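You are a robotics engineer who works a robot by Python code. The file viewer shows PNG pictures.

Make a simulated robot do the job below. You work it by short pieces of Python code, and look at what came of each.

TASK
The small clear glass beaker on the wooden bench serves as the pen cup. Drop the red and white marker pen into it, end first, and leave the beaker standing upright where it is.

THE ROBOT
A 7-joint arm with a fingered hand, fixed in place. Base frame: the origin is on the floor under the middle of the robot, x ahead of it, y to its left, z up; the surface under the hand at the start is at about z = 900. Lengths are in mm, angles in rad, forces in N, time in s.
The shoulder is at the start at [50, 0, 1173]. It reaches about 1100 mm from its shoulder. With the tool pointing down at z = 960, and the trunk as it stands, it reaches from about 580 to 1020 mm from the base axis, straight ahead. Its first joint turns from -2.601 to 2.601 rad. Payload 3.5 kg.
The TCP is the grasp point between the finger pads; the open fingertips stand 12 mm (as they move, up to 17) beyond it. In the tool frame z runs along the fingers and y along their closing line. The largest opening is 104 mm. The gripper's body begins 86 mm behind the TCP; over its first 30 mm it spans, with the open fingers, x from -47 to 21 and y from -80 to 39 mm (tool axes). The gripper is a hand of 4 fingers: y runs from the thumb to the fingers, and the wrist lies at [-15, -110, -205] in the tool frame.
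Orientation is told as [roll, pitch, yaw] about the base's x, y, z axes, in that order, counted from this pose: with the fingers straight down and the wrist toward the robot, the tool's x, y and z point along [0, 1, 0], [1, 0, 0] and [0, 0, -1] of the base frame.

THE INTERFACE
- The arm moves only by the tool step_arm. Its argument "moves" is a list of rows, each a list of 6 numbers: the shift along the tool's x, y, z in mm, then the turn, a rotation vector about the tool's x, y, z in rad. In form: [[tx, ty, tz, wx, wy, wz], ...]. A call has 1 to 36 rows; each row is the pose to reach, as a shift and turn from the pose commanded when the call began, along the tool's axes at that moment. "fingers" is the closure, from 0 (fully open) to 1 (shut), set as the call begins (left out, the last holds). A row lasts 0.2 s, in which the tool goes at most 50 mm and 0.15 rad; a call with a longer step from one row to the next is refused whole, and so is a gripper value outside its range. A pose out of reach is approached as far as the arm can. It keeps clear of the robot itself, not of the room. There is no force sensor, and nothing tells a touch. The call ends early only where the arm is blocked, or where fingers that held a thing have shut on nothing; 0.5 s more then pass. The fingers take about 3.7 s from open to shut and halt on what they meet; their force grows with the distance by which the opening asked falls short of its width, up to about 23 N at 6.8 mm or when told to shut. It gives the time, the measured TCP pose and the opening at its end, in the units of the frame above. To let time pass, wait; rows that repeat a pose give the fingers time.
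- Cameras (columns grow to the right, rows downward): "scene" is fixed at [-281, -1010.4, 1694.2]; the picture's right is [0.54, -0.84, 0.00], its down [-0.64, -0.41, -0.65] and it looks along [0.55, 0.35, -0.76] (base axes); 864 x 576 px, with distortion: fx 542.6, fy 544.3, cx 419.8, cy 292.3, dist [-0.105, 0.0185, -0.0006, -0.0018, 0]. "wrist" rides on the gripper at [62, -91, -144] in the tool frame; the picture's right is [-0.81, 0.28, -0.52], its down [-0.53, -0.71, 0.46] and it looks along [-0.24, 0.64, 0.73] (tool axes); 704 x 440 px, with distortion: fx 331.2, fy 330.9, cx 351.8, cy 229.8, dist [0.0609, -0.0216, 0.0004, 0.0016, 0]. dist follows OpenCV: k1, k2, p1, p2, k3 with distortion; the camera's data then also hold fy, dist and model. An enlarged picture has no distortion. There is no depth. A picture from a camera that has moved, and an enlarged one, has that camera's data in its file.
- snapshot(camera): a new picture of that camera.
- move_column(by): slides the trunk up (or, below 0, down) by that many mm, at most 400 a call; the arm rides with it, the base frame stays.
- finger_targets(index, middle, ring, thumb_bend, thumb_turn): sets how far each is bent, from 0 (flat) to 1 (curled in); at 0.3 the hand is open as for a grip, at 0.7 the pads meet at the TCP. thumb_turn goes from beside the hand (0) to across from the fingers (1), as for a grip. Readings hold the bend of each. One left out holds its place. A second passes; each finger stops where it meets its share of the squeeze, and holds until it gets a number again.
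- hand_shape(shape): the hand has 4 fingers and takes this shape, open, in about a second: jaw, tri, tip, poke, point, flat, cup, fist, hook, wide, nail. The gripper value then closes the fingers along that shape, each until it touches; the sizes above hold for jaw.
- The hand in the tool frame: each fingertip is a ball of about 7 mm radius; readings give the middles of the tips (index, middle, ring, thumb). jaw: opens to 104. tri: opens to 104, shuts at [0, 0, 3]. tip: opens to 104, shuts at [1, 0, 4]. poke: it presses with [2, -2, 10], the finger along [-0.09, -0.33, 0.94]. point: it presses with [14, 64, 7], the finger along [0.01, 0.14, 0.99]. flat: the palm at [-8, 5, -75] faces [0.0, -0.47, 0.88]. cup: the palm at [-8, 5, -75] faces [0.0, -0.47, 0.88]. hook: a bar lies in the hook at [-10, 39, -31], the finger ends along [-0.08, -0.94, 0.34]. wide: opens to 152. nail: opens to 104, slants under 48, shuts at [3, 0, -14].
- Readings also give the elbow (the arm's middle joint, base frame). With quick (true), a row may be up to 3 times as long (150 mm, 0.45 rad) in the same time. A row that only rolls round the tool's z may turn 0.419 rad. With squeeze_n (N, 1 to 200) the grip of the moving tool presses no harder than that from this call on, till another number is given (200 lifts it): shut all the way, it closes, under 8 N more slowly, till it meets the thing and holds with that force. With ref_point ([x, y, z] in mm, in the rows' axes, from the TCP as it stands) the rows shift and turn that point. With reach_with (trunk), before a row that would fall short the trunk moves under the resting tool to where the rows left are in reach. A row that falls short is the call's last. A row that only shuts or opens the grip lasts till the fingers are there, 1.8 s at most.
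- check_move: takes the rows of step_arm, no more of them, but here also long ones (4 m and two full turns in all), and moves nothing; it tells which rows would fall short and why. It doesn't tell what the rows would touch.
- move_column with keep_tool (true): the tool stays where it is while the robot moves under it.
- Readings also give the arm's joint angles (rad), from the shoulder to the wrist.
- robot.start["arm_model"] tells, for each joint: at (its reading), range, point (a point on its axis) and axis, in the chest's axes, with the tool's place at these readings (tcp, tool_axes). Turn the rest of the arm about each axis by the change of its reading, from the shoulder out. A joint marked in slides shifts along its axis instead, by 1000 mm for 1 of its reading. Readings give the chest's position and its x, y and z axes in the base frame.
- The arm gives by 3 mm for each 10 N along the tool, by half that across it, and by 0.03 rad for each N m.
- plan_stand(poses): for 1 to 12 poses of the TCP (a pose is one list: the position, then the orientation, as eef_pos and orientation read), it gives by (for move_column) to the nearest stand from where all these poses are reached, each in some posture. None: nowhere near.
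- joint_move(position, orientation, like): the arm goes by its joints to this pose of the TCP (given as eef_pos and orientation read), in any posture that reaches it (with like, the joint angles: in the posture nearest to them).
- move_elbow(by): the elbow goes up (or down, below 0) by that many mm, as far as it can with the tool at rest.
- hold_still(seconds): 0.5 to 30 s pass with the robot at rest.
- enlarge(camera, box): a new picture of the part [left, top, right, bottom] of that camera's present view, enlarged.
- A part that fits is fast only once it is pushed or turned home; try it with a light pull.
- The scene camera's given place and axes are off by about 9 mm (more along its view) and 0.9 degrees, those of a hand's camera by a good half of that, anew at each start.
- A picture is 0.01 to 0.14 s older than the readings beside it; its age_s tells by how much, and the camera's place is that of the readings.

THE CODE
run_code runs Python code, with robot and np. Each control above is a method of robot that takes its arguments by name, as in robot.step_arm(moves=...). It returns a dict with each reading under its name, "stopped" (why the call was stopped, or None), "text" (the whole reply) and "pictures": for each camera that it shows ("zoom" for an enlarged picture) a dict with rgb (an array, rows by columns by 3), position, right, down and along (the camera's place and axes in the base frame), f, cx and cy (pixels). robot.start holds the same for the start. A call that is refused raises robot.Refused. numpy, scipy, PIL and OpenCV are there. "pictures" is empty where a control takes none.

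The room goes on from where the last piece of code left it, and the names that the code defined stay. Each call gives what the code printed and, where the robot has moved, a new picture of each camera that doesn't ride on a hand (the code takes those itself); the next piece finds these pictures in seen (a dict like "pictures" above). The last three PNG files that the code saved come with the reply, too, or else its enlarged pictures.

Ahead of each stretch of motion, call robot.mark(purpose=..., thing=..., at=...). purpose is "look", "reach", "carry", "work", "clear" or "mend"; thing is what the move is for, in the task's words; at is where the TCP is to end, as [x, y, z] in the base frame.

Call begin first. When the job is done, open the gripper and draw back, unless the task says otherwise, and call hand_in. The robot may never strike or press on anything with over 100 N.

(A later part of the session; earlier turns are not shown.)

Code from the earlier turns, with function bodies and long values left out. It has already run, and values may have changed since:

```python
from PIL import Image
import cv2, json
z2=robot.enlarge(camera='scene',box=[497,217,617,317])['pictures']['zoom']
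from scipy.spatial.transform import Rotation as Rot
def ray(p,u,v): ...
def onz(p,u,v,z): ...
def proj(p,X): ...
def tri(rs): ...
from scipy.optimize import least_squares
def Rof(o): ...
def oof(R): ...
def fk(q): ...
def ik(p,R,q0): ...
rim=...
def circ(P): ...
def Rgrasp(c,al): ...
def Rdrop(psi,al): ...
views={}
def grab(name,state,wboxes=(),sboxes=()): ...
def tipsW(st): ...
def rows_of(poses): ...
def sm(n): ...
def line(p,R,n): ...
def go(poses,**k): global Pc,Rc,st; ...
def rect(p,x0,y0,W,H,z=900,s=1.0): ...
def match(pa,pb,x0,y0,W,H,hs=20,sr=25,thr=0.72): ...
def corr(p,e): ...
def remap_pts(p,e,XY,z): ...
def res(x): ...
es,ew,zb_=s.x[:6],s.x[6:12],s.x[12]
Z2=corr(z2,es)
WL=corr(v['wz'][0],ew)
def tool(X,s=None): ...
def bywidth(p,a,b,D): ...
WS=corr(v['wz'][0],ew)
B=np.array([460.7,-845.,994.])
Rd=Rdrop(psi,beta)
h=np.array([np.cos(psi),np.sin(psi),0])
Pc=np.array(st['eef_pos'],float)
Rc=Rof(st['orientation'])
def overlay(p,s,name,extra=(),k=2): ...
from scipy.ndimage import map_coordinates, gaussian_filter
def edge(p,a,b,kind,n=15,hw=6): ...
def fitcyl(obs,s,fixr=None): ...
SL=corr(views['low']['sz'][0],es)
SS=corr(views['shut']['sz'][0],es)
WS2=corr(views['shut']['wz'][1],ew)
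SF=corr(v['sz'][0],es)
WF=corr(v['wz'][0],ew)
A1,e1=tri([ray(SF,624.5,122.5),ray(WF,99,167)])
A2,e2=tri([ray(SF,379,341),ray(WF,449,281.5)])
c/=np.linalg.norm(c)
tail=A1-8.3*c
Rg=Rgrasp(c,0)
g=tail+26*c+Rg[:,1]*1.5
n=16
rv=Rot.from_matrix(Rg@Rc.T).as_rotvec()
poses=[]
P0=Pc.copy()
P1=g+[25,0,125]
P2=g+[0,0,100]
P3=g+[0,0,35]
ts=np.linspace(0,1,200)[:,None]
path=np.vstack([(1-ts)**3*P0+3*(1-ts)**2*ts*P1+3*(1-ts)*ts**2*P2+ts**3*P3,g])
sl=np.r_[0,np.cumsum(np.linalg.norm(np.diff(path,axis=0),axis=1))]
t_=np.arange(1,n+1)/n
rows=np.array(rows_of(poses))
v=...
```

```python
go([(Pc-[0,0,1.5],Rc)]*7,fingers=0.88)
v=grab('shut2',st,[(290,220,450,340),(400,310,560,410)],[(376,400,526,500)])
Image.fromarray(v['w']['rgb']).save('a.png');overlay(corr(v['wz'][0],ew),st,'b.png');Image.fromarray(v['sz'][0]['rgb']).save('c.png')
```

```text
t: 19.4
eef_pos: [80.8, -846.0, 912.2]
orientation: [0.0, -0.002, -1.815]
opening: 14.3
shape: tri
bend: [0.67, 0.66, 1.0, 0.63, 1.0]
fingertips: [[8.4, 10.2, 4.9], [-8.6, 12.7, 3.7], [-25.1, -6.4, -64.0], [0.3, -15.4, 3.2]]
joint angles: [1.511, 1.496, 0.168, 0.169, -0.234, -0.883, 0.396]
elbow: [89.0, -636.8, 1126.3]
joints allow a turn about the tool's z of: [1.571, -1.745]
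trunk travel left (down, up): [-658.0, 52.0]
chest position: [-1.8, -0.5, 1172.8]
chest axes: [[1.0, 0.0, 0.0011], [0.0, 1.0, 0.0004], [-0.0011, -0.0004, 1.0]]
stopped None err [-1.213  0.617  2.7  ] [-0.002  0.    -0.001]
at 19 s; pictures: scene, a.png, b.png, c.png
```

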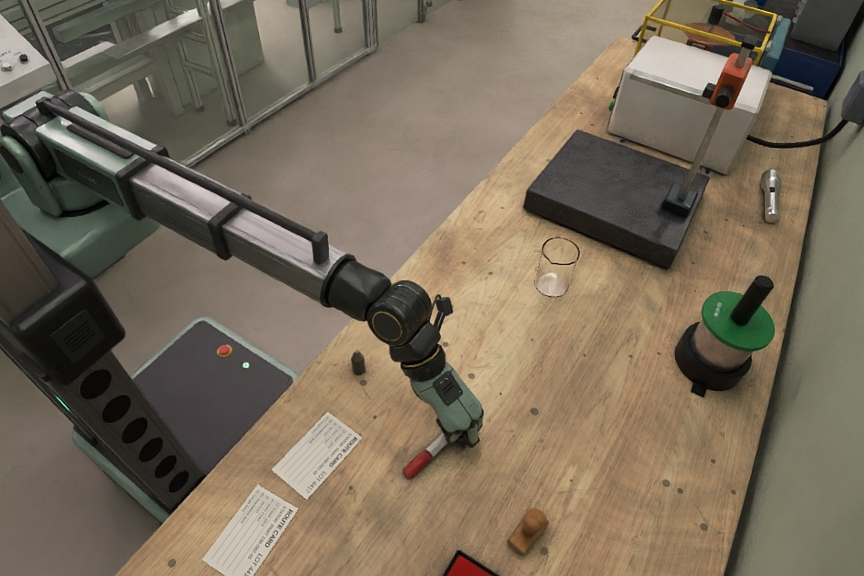

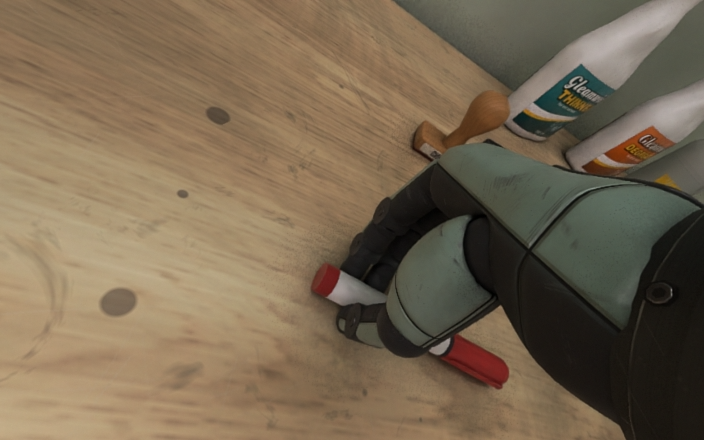

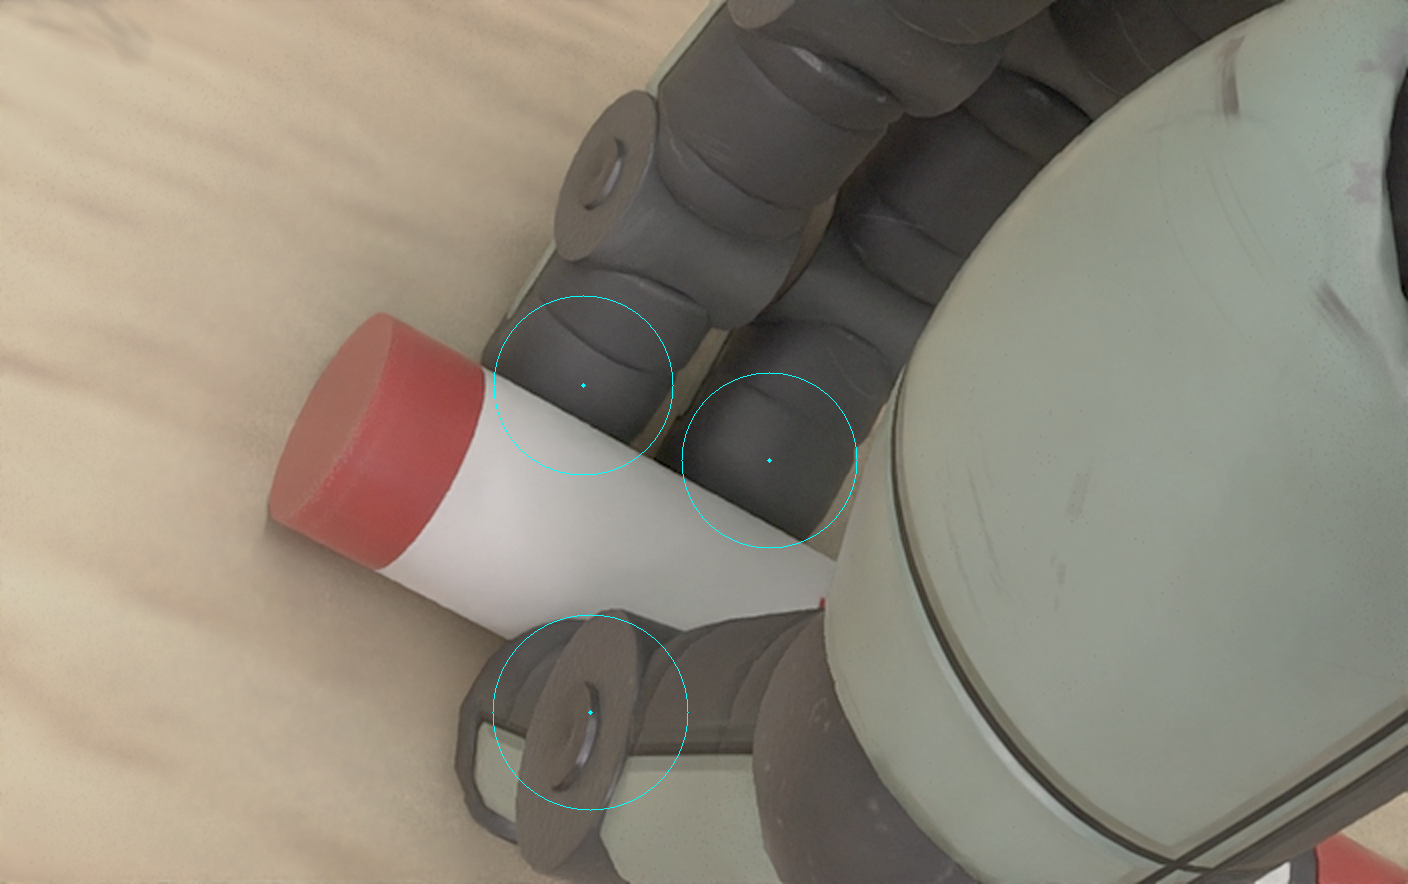

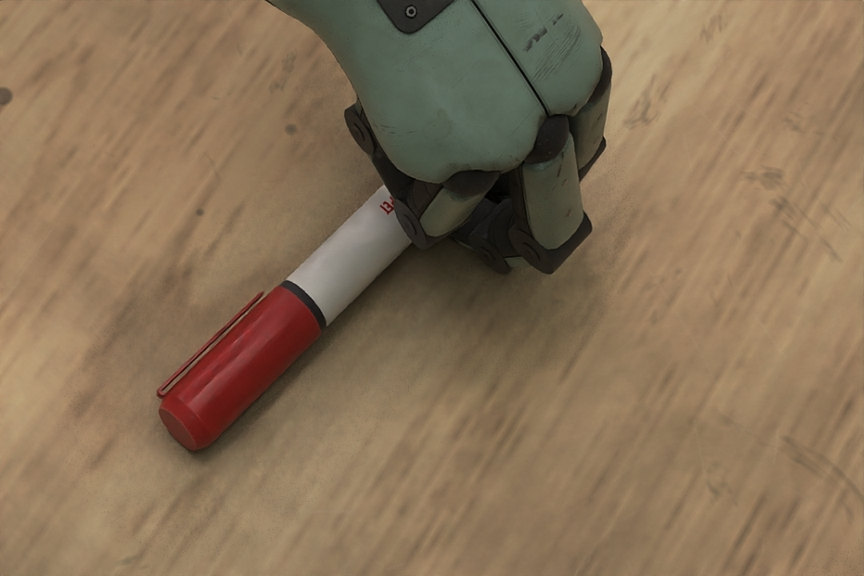

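```python
ims=[views['shut2']['wz'][0]['rgb']]
for i in range(3):
    st=robot.hold_still(seconds=1.3);print(st['t'],st['eef_pos'],st['opening'],st['bend'],st['fingertips'],st['stopped'])
    ims.append(robot.enlarge(camera='wrist',box=[290,220,450,340])['pictures']['zoom']['rgb'])
G=np.vstack([np.hstack(ims[:2]),np.hstack(ims[2:])]);Image.fromarray((255*(G/255.)**0.6).astype(np.uint8)).save('a.png')
v=grab('wait2',st,[(290,220,450,340),(400,310,560,410)],[(376,400,526,500)])
Image.fromarray(v['sz'][0]['rgb']).save('c.png')
```

```text
20.7 [80.1, -845.0, 912.4] 14.3 [0.66, 0.66, 1.0, 0.64, 1.0] [[8.7, 12.5, 3.7], [-9.3, 13.2, 2.9], [-25.0, -5.3, -63.5], [0.3, -15.4, 3.2]] None
22.0 [80.4, -844.7, 912.1] 15.3 [0.67, 0.67, 1.0, 0.63, 1.0] [[9.3, 11.2, 4.0], [-9.3, 11.9, 2.2], [-25.3, -3.5, -65.0], [0.1, -16.3, 1.9]] None
23.3 [80.4, -845.0, 912.3] 14.3 [0.67, 0.66, 1.0, 0.63, 1.0] [[9.3, 11.2, 4.0], [-9.3, 11.9, 2.2], [-25.3, -3.5, -65.0], [0.1, -16.3, 1.9]] None
at 23 s; pictures: scene, a.png, c.png
```

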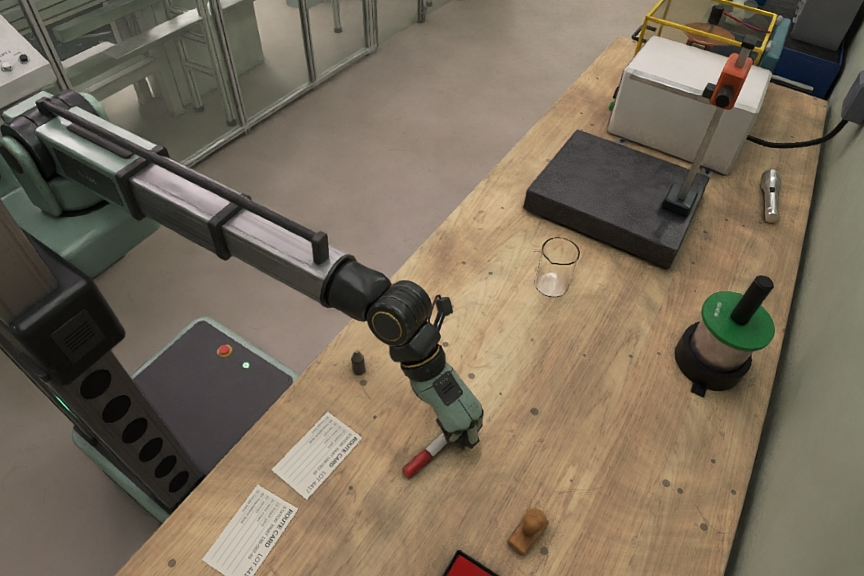

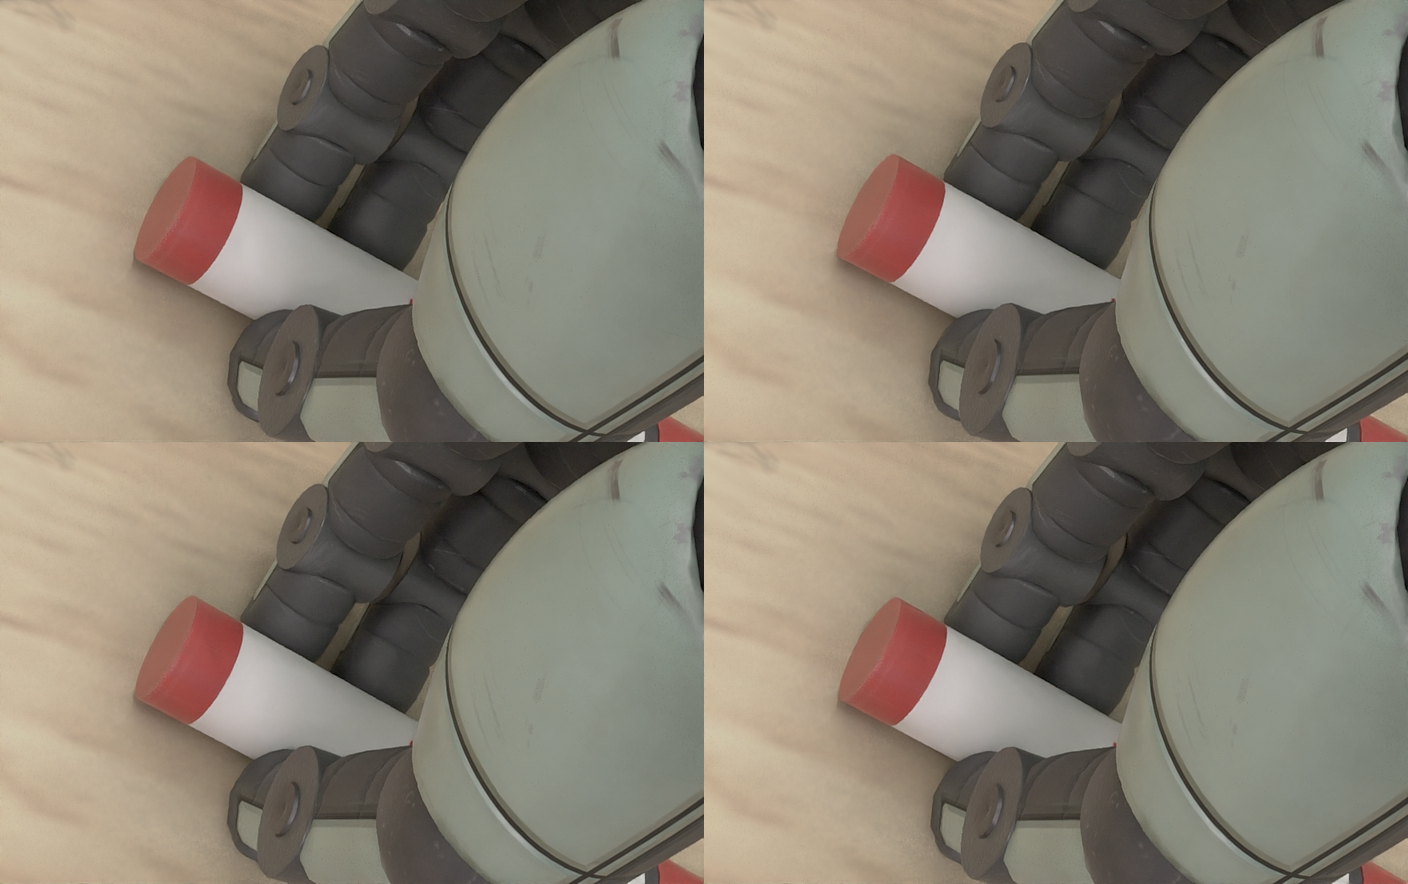

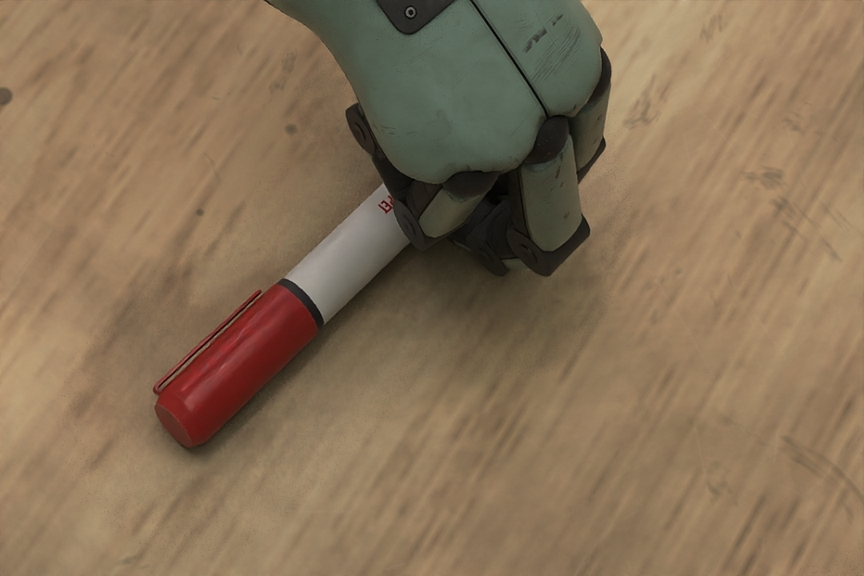

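```python
def gr(a): 
    return cv2.GaussianBlur((255*(a.mean(2)/255.)**0.5).astype(np.uint8),(0,0),1)
pts=np.array([(302,88),(365,160),(425,170),(400,20),(490,45),(290,370),(235,385),(240,187),(190,283),(450,190)],np.float32)
def fl(a,b,pts=pts):
    q,_,_=cv2.calcOpticalFlowPyrLK(gr(a),gr(b),pts[:,None],None,winSize=(35,35));return np.round(q[:,0]-pts,1).tolist()
for i in range(3): print(i,np.array(fl(ims[i],ims[i+1])).ravel())
print('first try',np.array(fl(views['shut']['wz'][0]['rgb'],views['lift']['wz'][0]['rgb'])).ravel())
cr=lambda a:a[0:330,220:520]
G=np.vstack([np.hstack([cr(a) for a in ims]),np.hstack([cr(views[k]['wz'][0]['rgb']) for k in('shut','lift','above','wait2')])])
Image.fromarray(np.clip(400*(G/255.)**0.6,0,255).astype(np.uint8)).resize((1800,990),Image.BICUBIC).save('a.png')
```

```text
0 [-0.9 -3.1 -0.2 -2.9  0.  -1.8 -0.7 -2.3 -1.2 -2.8 -2.  -1.8 -2.8 -1.
 -1.5 -1.9 -2.  -2.4 -0.5 -2. ]
1 [ 0.3 -0.4  3.3 -0.5  1.8  1.7  0.6 -1.7 -0.6 -1.1  1.7  1.3  2.6 -1.6
  2.2 -0.4  2.  -0.3  0.   4.1]
2 [-0.1  4.1 -0.4  3.4  0.5  1.6 -0.2  4.3  2.2  2.9 -0.   0.3 -0.5  2.4
 -0.4  1.9 -0.6  1.7  0.   0.1]
first try [ 0.5  1.2  0.9 -0.3 -8.5 -5.2  1.3  1.   1.6 -0.1  0.3 -1.2  1.1 -2.4
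  4.7  1.4 73.1 47.4 -0.2 -1.4]
at 23 s; pictures: a.png
```

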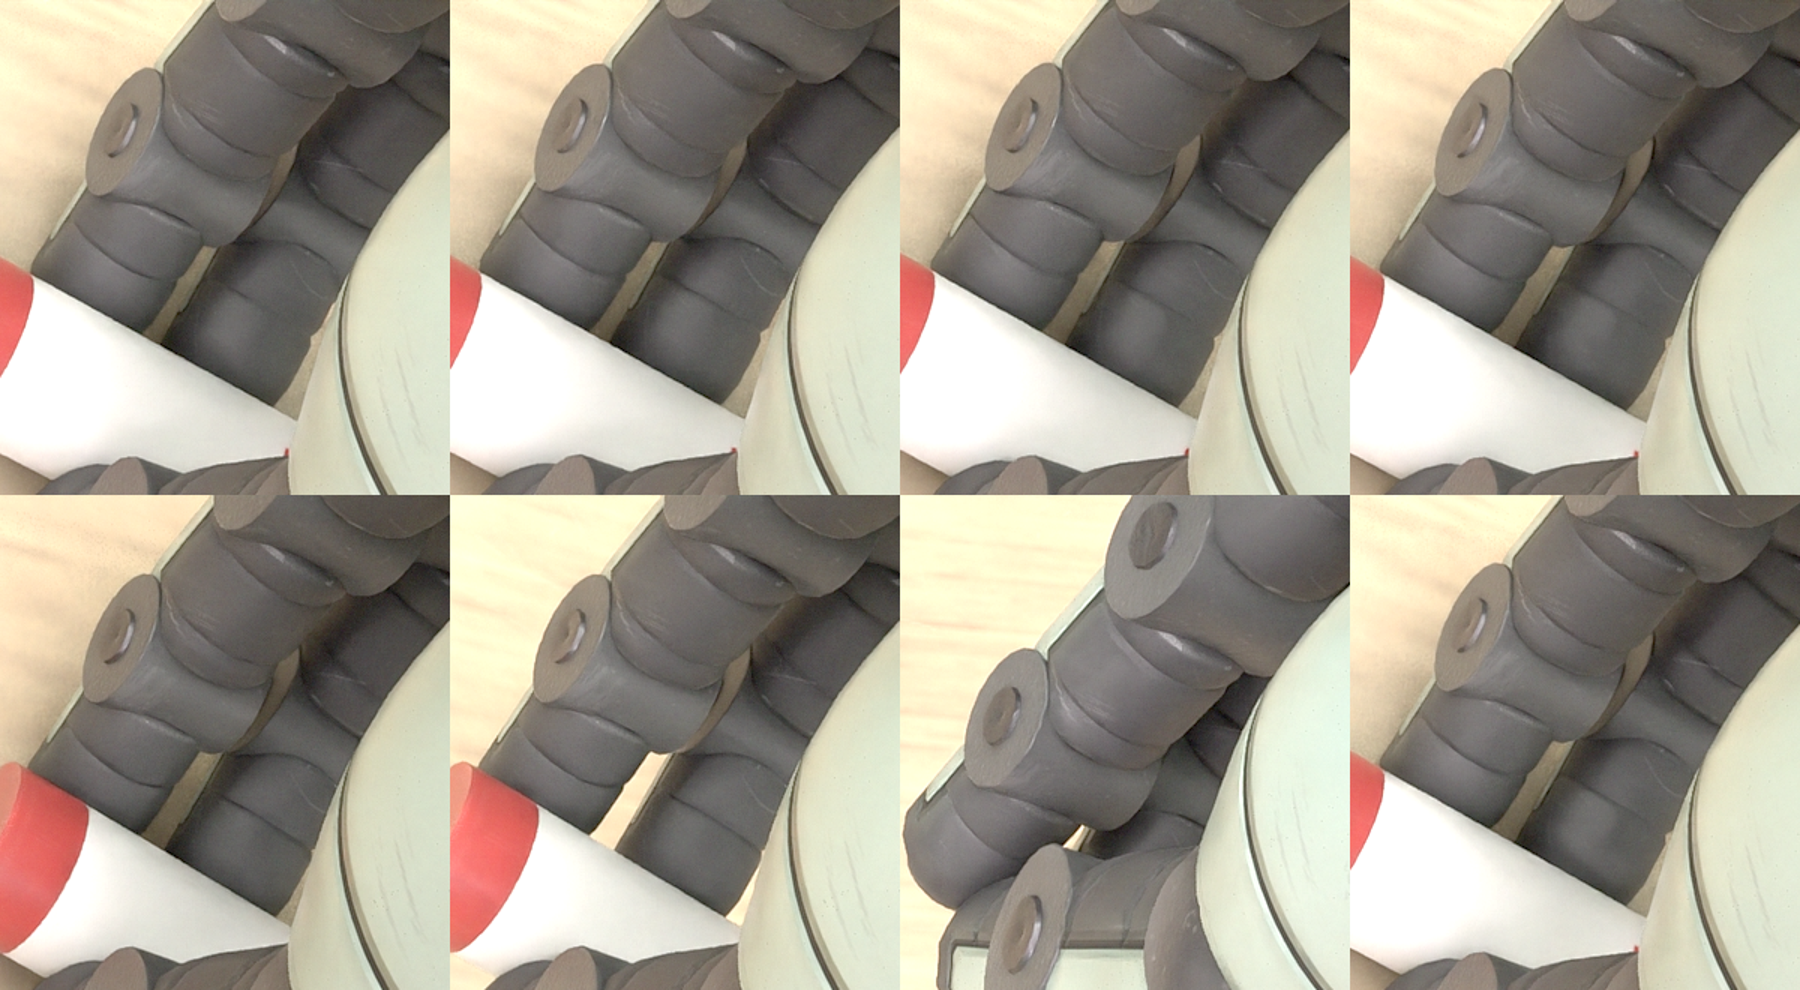

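```python
robot.mark(purpose='carry',thing='red and white marker pen',at=[470.,-845.,1033.])
go(line(Pc+[3,0,28],Rc,5))
v=grab('lift2',st,[(290,220,450,340),(400,310,560,410)],[(376,400,526,500)])
G=np.vstack([np.hstack([views[k]['wz'][i]['rgb'] for k in('wait2','lift2')]) for i in(0,1)]);Image.fromarray((255*(G/255.)**0.6).astype(np.uint8)).save('a.png')
```

```text
t: 24.8
eef_pos: [85.2, -845.1, 937.2]
orientation: [0.001, -0.001, -1.814]
opening: 14.2
shape: tri
bend: [0.67, 0.66, 1.0, 0.63, 1.0]
fingertips: [[9.3, 11.2, 4.0], [-9.3, 11.9, 2.2], [-25.3, -3.5, -65.0], [-0.3, -16.2, 3.0]]
joint angles: [1.506, 1.531, 0.168, 0.169, -0.23, -0.92, 0.391]
elbow: [90.6, -632.8, 1147.1]
joints allow a turn about the tool's z of: [1.571, -1.745]
trunk travel left (down, up): [-658.0, 52.0]
chest position: [-1.7, -0.9, 1172.8]
chest axes: [[1.0, 0.0, 0.001], [0.0, 1.0, 0.0008], [-0.001, -0.0008, 1.0]]
stopped None err [ 0.187  1.517 -0.3  ] [-0.001 -0.001 -0.   ]
at 25 s; pictures: scene, a.png
```

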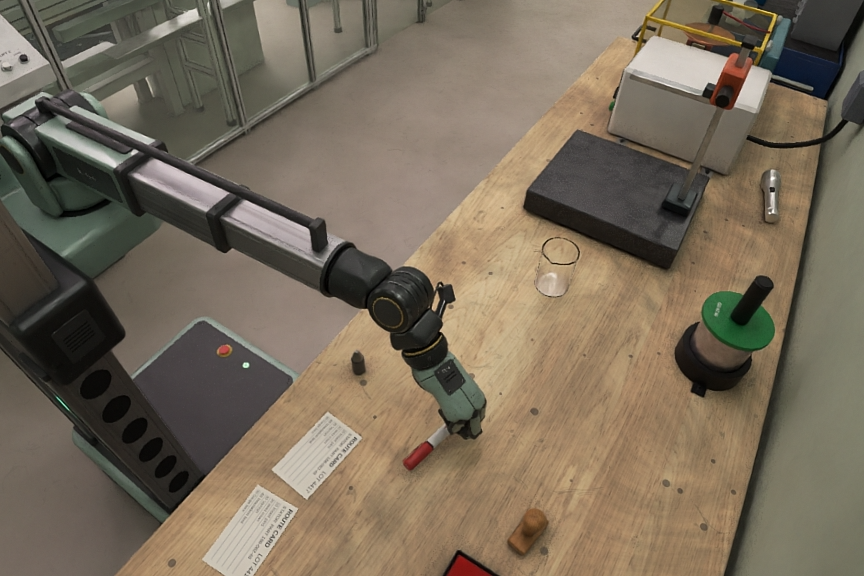

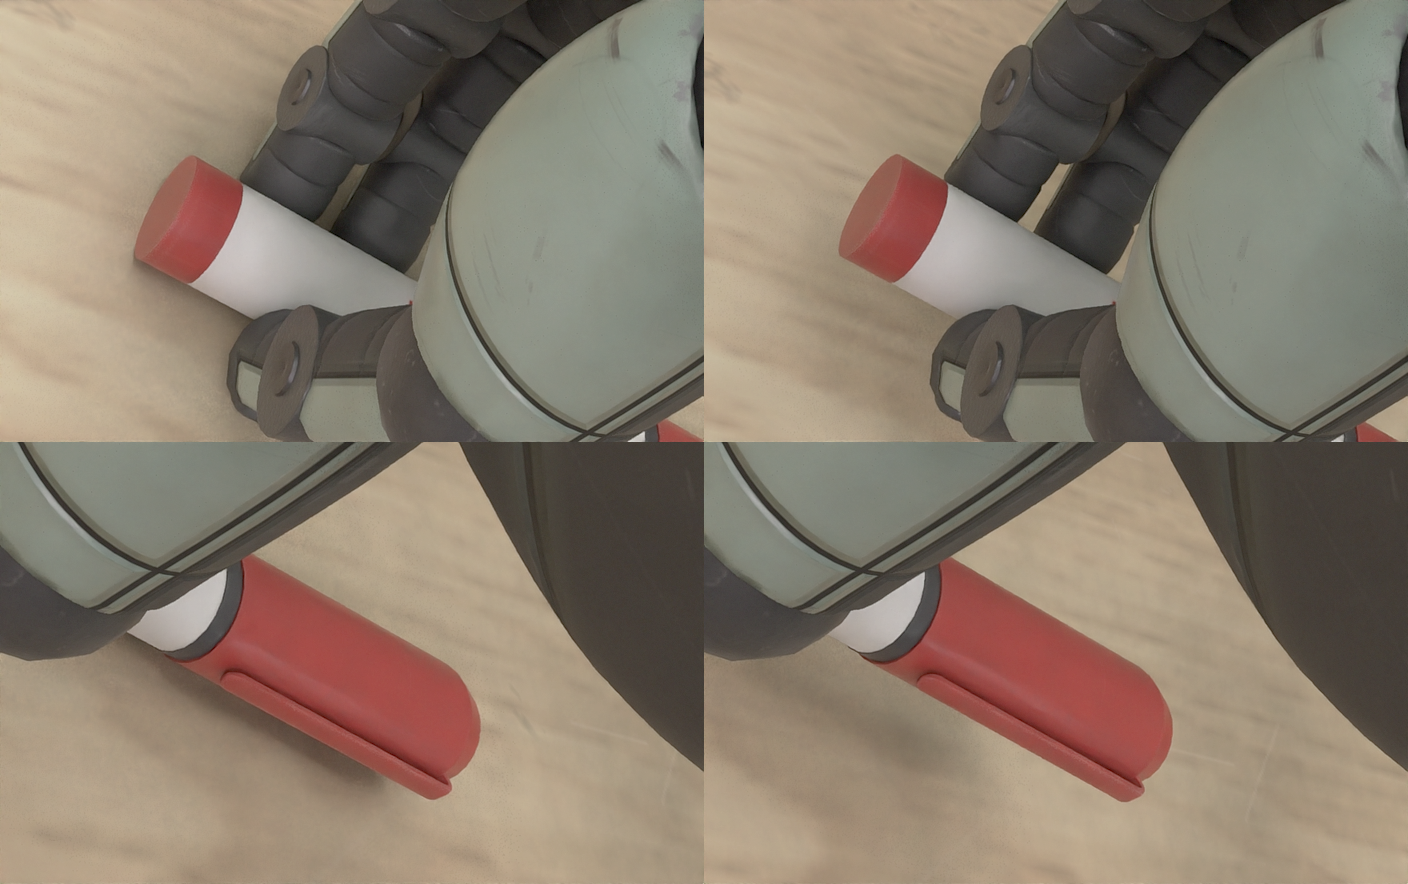

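```python
capT=np.array([-108.5,1.,8.])
capEnd=B+[0,0,22]+h*2; cap0=Pc+Rc@capT
n=24;rv=Rot.from_matrix(Rd@Rc.T).as_rotvec();poses=[]
for s_ in sm(n):
    R=Rot.from_rotvec(rv*(1-(1-s_)**1.5)).as_matrix()@Rc
    q=cap0+(capEnd-cap0)*s_; q[2]=cap0[2]+(capEnd[2]-cap0[2])*(1-(1-s_)**2)
    poses.append((q-R@capT,R))
above=poses[-1][0]
print(np.array([np.r_[p,p+R@capT] for p,R in poses])[1::2])
chk=robot.check_move(moves=rows_of(poses));print(chk['text'])
if 'every row is in reach' in chk['text']:
    robot.mark(purpose='carry',thing='red and white marker pen',at=list(map(float,above)))
    go(poses)
    if st['stopped']: Pc=np.array(st['eef_pos'],float);Rc=Rof(st['orientation'])
    v=grab('above2',st,[(290,220,450,340),(400,310,560,410),(420,290,660,440)],[(480,150,660,310)])
    Image.fromarray(v['w']['rgb']).save('a.png');Image.fromarray(v['wz'][2]['rgb']).save('b.png');Image.fromarray(v['sz'][0]['rgb']).save('c.png')
```

```text
[[  94.28  -846.278  945.299  -11.026 -821.921  932.87 ]
 [ 118.972 -845.311  966.175   15.261 -823.196  941.84 ]
 [ 153.944 -843.837  995.544   54.971 -825.121  954.419]
 [ 194.562 -842.125 1028.185  104.748 -827.536  968.538]
 [ 237.63  -840.573 1059.117  161.237 -830.275  982.336]
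 [ 281.444 -839.57  1084.668  221.081 -833.177  994.375]
 [ 325.096 -839.329 1103.137  280.926 -836.08  1003.761]
 [ 367.537 -839.818 1114.727  337.415 -838.819 1010.186]
 [ 406.918 -840.806 1120.883  387.192 -841.233 1013.888]
 [ 440.363 -841.964 1123.482  426.902 -843.159 1015.525]
 [ 464.013 -842.935 1124.216  453.189 -844.434 1015.967]
 [ 473.102 -843.349 1124.289  462.697 -844.895 1016.   ]]
every row is in reach
fingertips at the last pose, as now bent (base frame): [[478.0, -853.0, 1132.0], [474.0, -854.0, 1114.0], [404.0, -842.0, 1110.0], [474.0, -826.0, 1123.0]]
t: 30.2
eef_pos: [472.1, -842.6, 1123.7]
orientation: [1.398, 0.006, -1.517]
opening: 12.8
shape: tri
bend: [0.67, 0.66, 0.99, 0.63, 1.0]
fingertips: [[9.3, 11.2, 4.0], [-8.7, 12.1, 4.0], [-24.8, -6.0, -60.8], [0.0, -17.3, 2.5]]
joint angles: [1.292, 1.536, 0.185, 0.187, 1.391, -0.696, 0.014]
elbow: [234.9, -649.1, 1148.6]
joints allow a turn about the tool's z of: [1.396, -1.222]
trunk travel left (down, up): [-658.0, 52.0]
chest position: [-1.4, -0.9, 1172.8]
chest axes: [[1.0, 0.0, 0.0008], [0.0, 1.0, 0.0008], [-0.0008, -0.0008, 1.0]]
stopped None err [-1.002  0.749 -0.589] [0.006 0.003 0.001]
at 30 s; pictures: scene, a.png, b.png, c.png
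```

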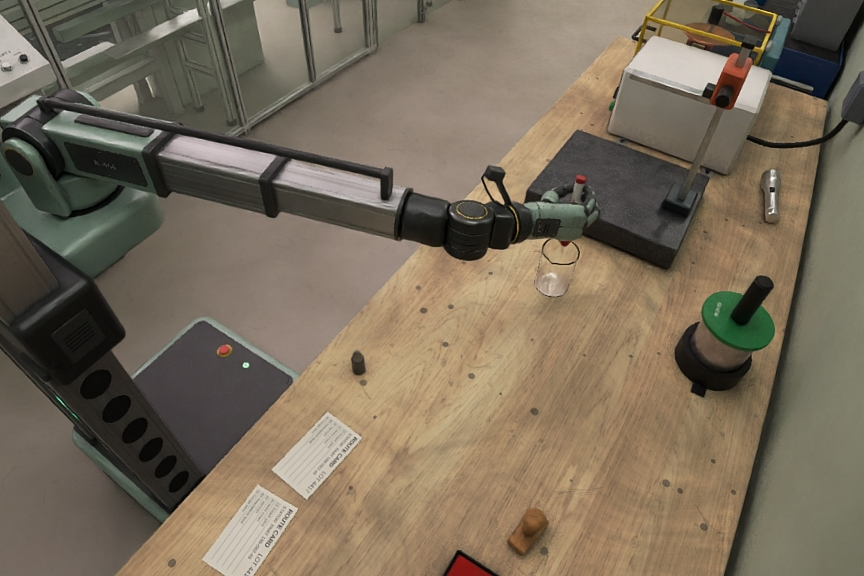

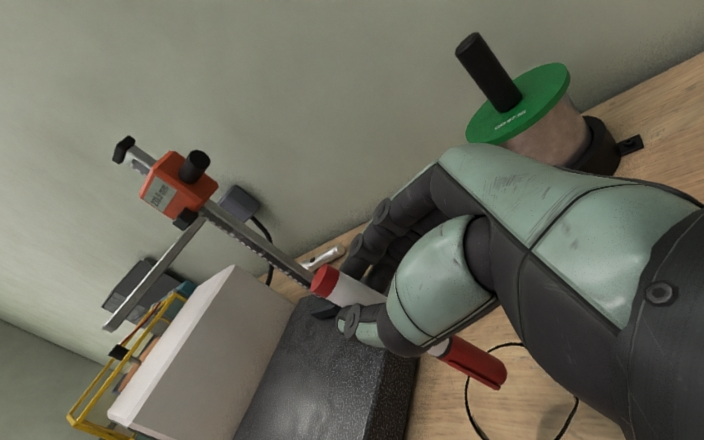

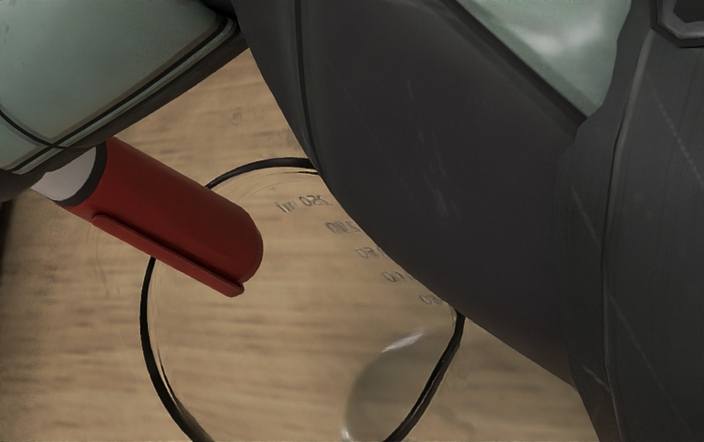

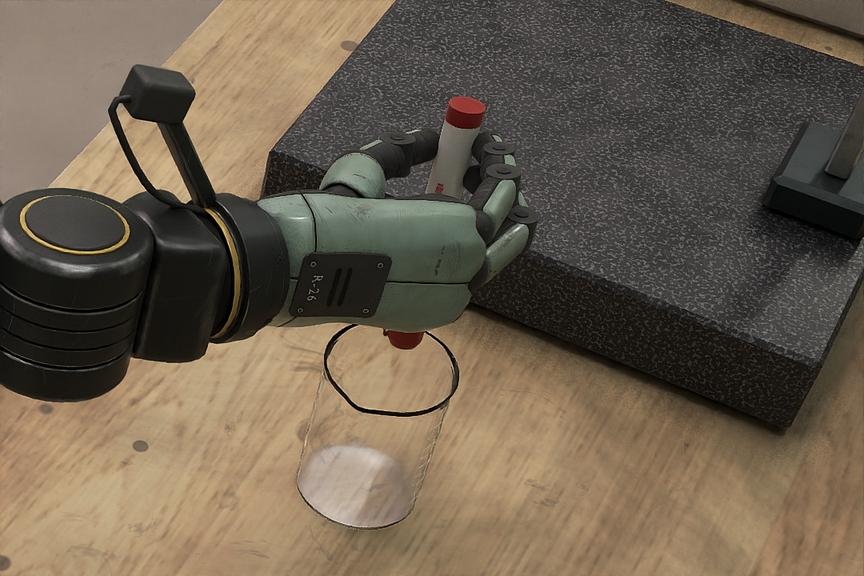

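```python
WA=corr(v['wz'][2],ew);SA=corr(v['sz'][0],es)
rimw=[(212,184),(245,168),(290,162),(152,262),(144,310),(150,365),(172,410),(198,438)]
for hh in (990,994,998): print(hh,circ(np.array([onz(WA,*u,hh) for u in rimw])),circ(np.array([onz(Z2,*u,hh) for u in rim])))
cw,rw=circ(np.array([onz(WA,*u,994) for u in rimw]))
Xc,e=tri([ray(WA,246,256),ray(SA,405,337)]);print(Xc,e,tool(Xc))
if np.linalg.norm(Xc[:2]-cw)<9 and np.linalg.norm(cw-B[:2])<6:
    rel=np.array([469.5,-844.5,1034.])
    robot.mark(purpose='carry',thing='red and white marker pen',at=list(map(float,rel)))
    go(line(rel,Rc,10))
    if st['stopped']: Pc=np.array(st['eef_pos'],float);Rc=Rof(st['orientation'])
    v=grab('in',st,[(300,220,652,440)],[(490,190,630,310)])
    Image.fromarray(v['w']['rgb']).save('a.png');Image.fromarray(v['wz'][0]['rgb']).save('b.png');Image.fromarray(v['sz'][0]['rgb']).save('c.png')
```

```text
990 (array([ 464.48 , -846.764]), np.float64(34.781758594911665)) (array([ 464.357, -844.164]), np.float64(35.18654798987555))
994 (array([ 462.218, -845.152]), np.float64(34.170456532786886)) (array([ 460.125, -845.085]), np.float64(34.98861660945146))
998 (array([ 459.956, -843.54 ]), np.float64(33.55915447068112)) (array([ 455.893, -846.005]), np.float64(34.790685229029464))
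[ 457.688 -847.035 1016.909] [np.float64(1.9378035335566572), np.float64(1.9378035335569228)] [-107.692    4.294    3.946]
t: 32.9
eef_pos: [468.8, -843.9, 1034.8]
orientation: [1.398, 0.006, -1.517]
opening: 12.1
shape: tri
bend: [0.67, 0.66, 0.97, 0.64, 1.0]
fingertips: [[9.3, 11.2, 4.0], [-8.7, 12.1, 4.0], [-25.2, -7.7, -56.9], [0.0, -17.3, 2.5]]
joint angles: [1.295, 1.421, 0.19, 0.192, 1.531, -0.688, -0.168]
elbow: [233.0, -647.4, 1073.3]
joints allow a turn about the tool's z of: [1.571, -1.047]
trunk travel left (down, up): [-658.0, 52.0]
chest position: [-1.4, -0.9, 1172.8]
chest axes: [[1.0, 0.0, 0.0008], [0.0, 1.0, 0.0008], [-0.0008, -0.0008, 1.0]]
stopped None err [-0.7  0.6  0.8] [0.006 0.003 0.001]
at 33 s; pictures: scene, a.png, b.png, c.png
```

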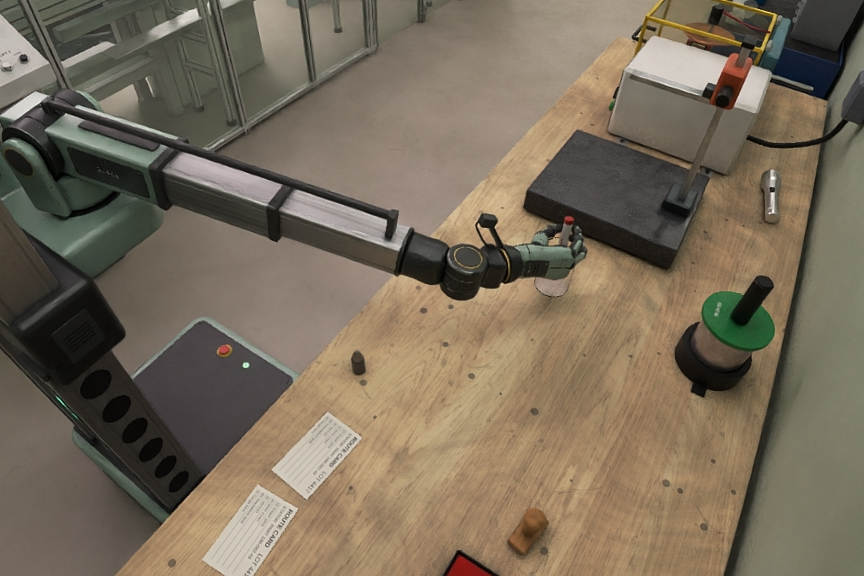

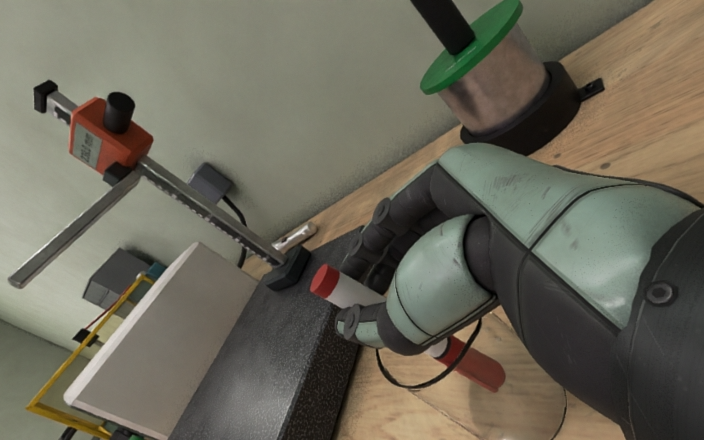

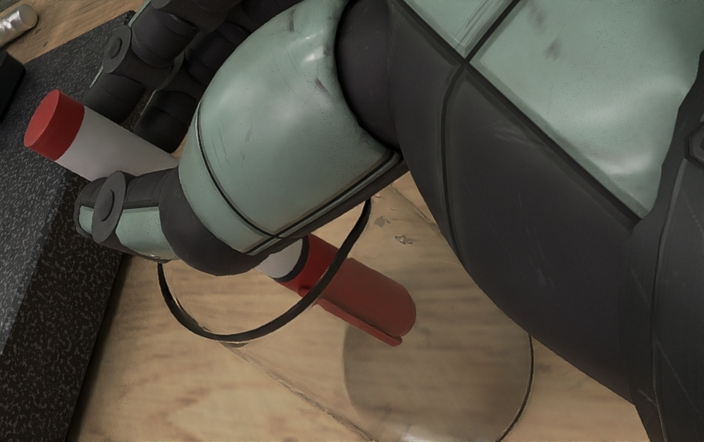

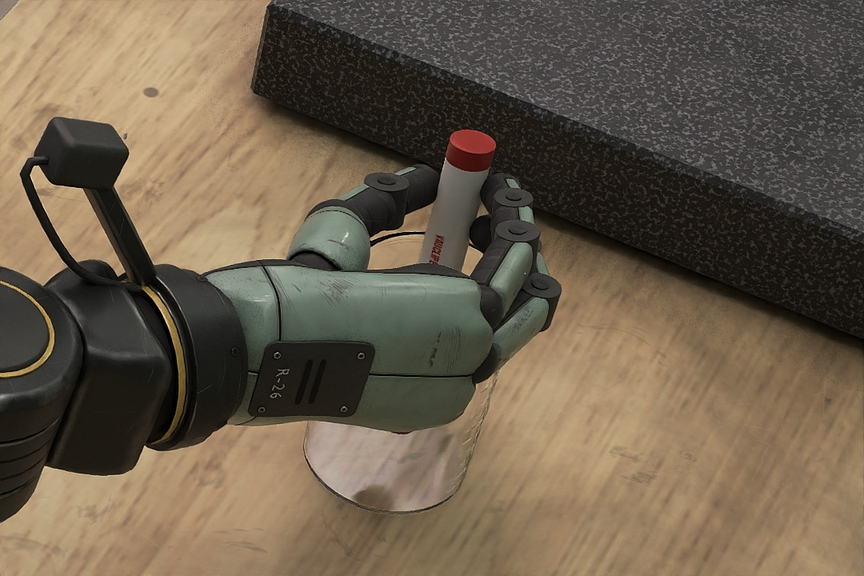

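```python
robot.mark(purpose='clear',thing='red and white marker pen',at=list(map(float,Pc)))
go([(Pc,Rc)],fingers=0.55)
v=grab('rel',st,[(300,220,652,440)],[(490,190,630,310)])
Image.fromarray(v['wz'][0]['rgb']).save('b.png');Image.fromarray(v['sz'][0]['rgb']).save('c.png')
```

```text
t: 34.6
eef_pos: [468.8, -843.9, 1034.9]
orientation: [1.398, 0.006, -1.517]
opening: 43.5
shape: tri
bend: [0.52, 0.52, 0.95, 0.53, 1.0]
fingertips: [[8.6, 29.6, 4.2], [-8.2, 31.3, 4.7], [-24.8, -7.4, -54.5], [0.1, -31.7, 4.0]]
joint angles: [1.295, 1.421, 0.19, 0.192, 1.531, -0.688, -0.166]
elbow: [233.6, -647.1, 1071.5]
joints allow a turn about the tool's z of: [1.571, -1.047]
trunk travel left (down, up): [-658.0, 52.0]
chest position: [-1.4, -0.9, 1172.8]
chest axes: [[1.0, 0.0, 0.0008], [0.0, 1.0, 0.0008], [-0.0008, -0.0008, 1.0]]
stopped None err [-0.7  0.6  0.9] [0.006 0.003 0.001]
at 35 s; pictures: scene, b.png, c.png
```

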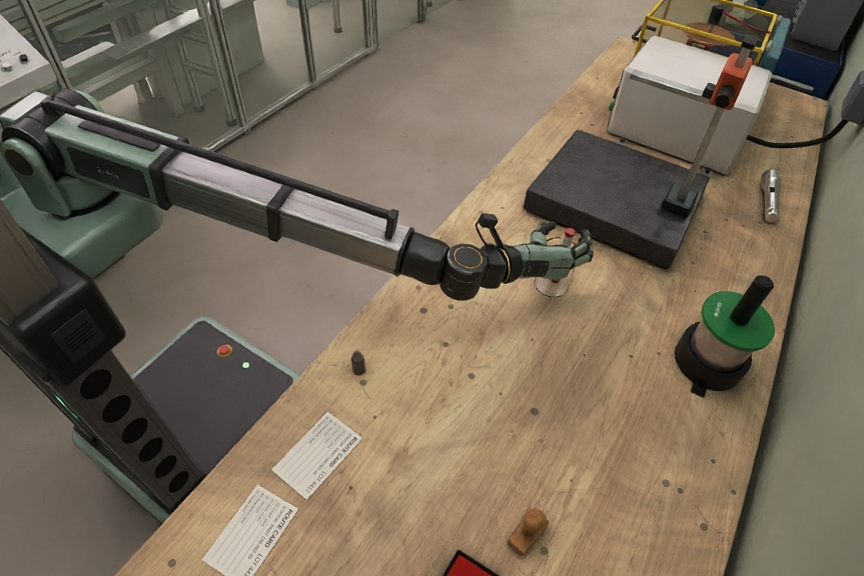

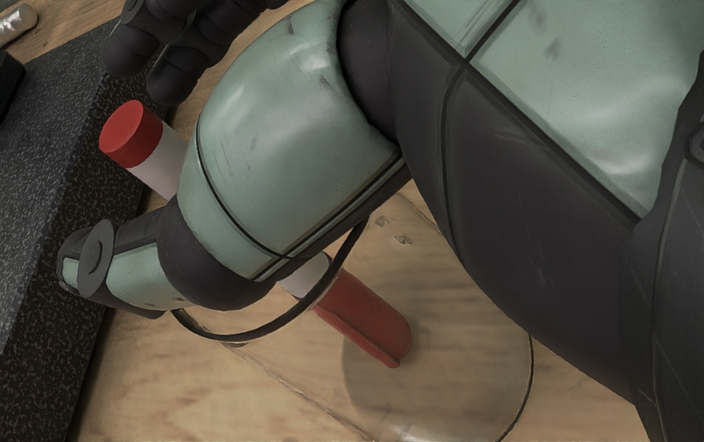

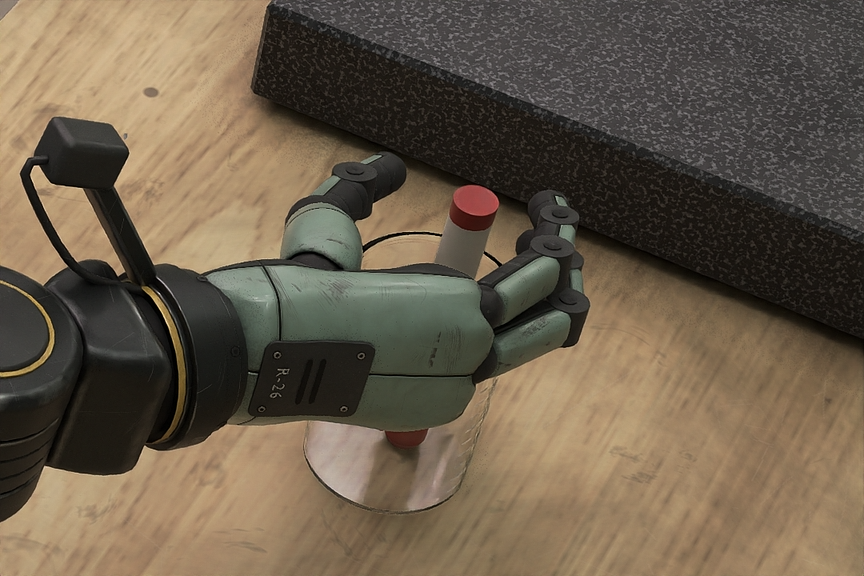

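```python
end=np.array([410.,-770.,1150.]);mid=Pc+[-15,0,90]
robot.mark(purpose='clear',thing='small clear glass beaker',at=list(map(float,end)))
go([((1-s_)**2*Pc+2*s_*(1-s_)*mid+s_**2*end,Rc) for s_ in sm(10)],fingers=0.0)
v=grab('end',st,[],[(497,217,617,317)])
Image.fromarray(v['sz'][0]['rgb']).save('a.png')
Image.fromarray(((v['sz'][0]['rgb'].astype(int)+z2['rgb'])//2).astype(np.uint8)).save('b.png')
Image.fromarray(v['w']['rgb']).save('c.png')
```

```text
t: 37.2
eef_pos: [409.2, -769.5, 1149.9]
orientation: [1.398, 0.006, -1.519]
opening: 96.2
shape: tri
bend: [0.31, 0.3, 0.95, 0.34, 0.97]
fingertips: [[9.6, 58.3, 3.2], [-7.3, 59.2, 4.4], [-24.8, -7.4, -54.5], [0.1, -59.1, 0.1]]
joint angles: [1.349, 1.569, 0.143, 0.143, 1.365, -0.759, 0.047]
elbow: [176.9, -572.2, 1172.1]
joints allow a turn about the tool's z of: [2.269, -2.094]
trunk travel left (down, up): [-658.0, 52.0]
chest position: [-1.5, -0.7, 1172.8]
chest axes: [[1.0, 0.0, 0.0009], [0.0, 1.0, 0.0006], [-0.0009, -0.0006, 1.0]]
stopped None err [-0.8  0.5 -0.1] [ 0.006  0.003 -0.001]
at 37 s; pictures: scene, a.png, b.png, c.png
```

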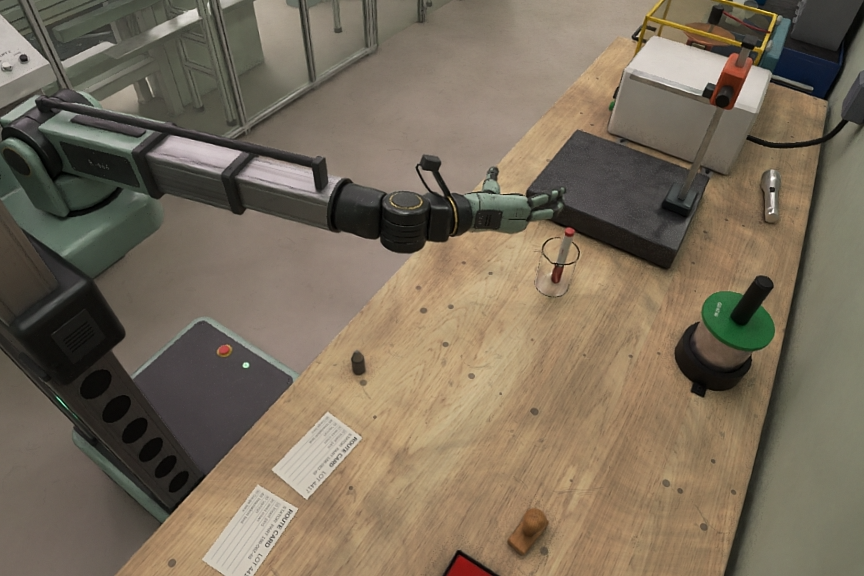

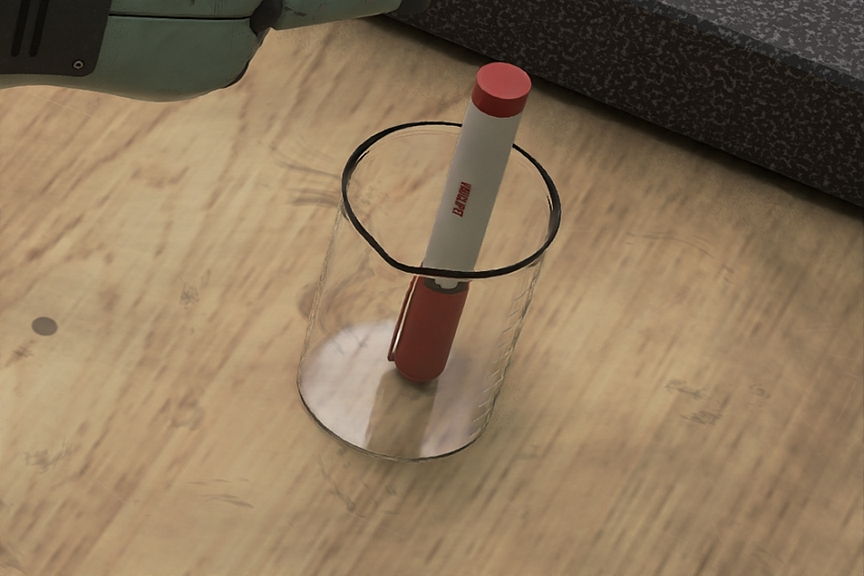

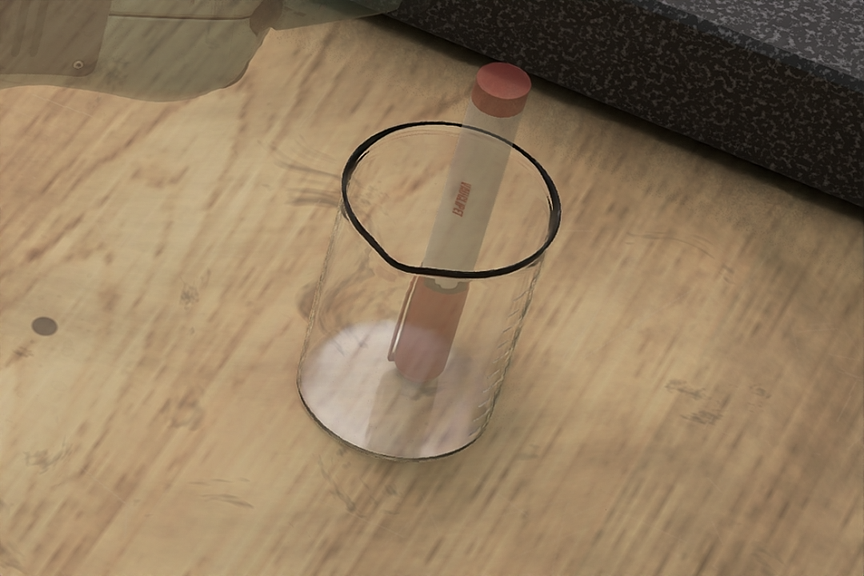

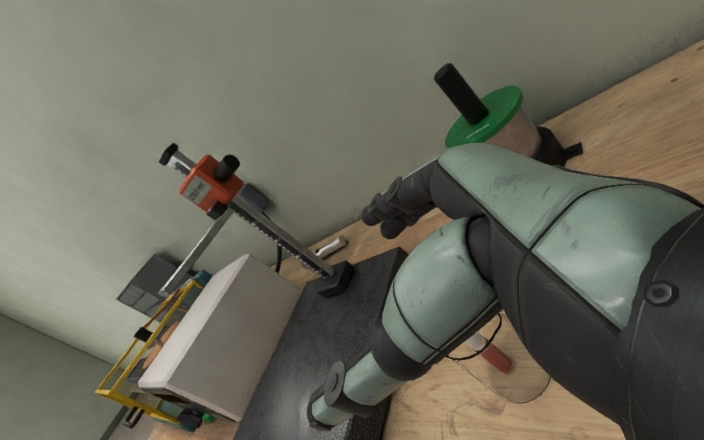

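Request:
hand_in()

```text
Handed in.
```

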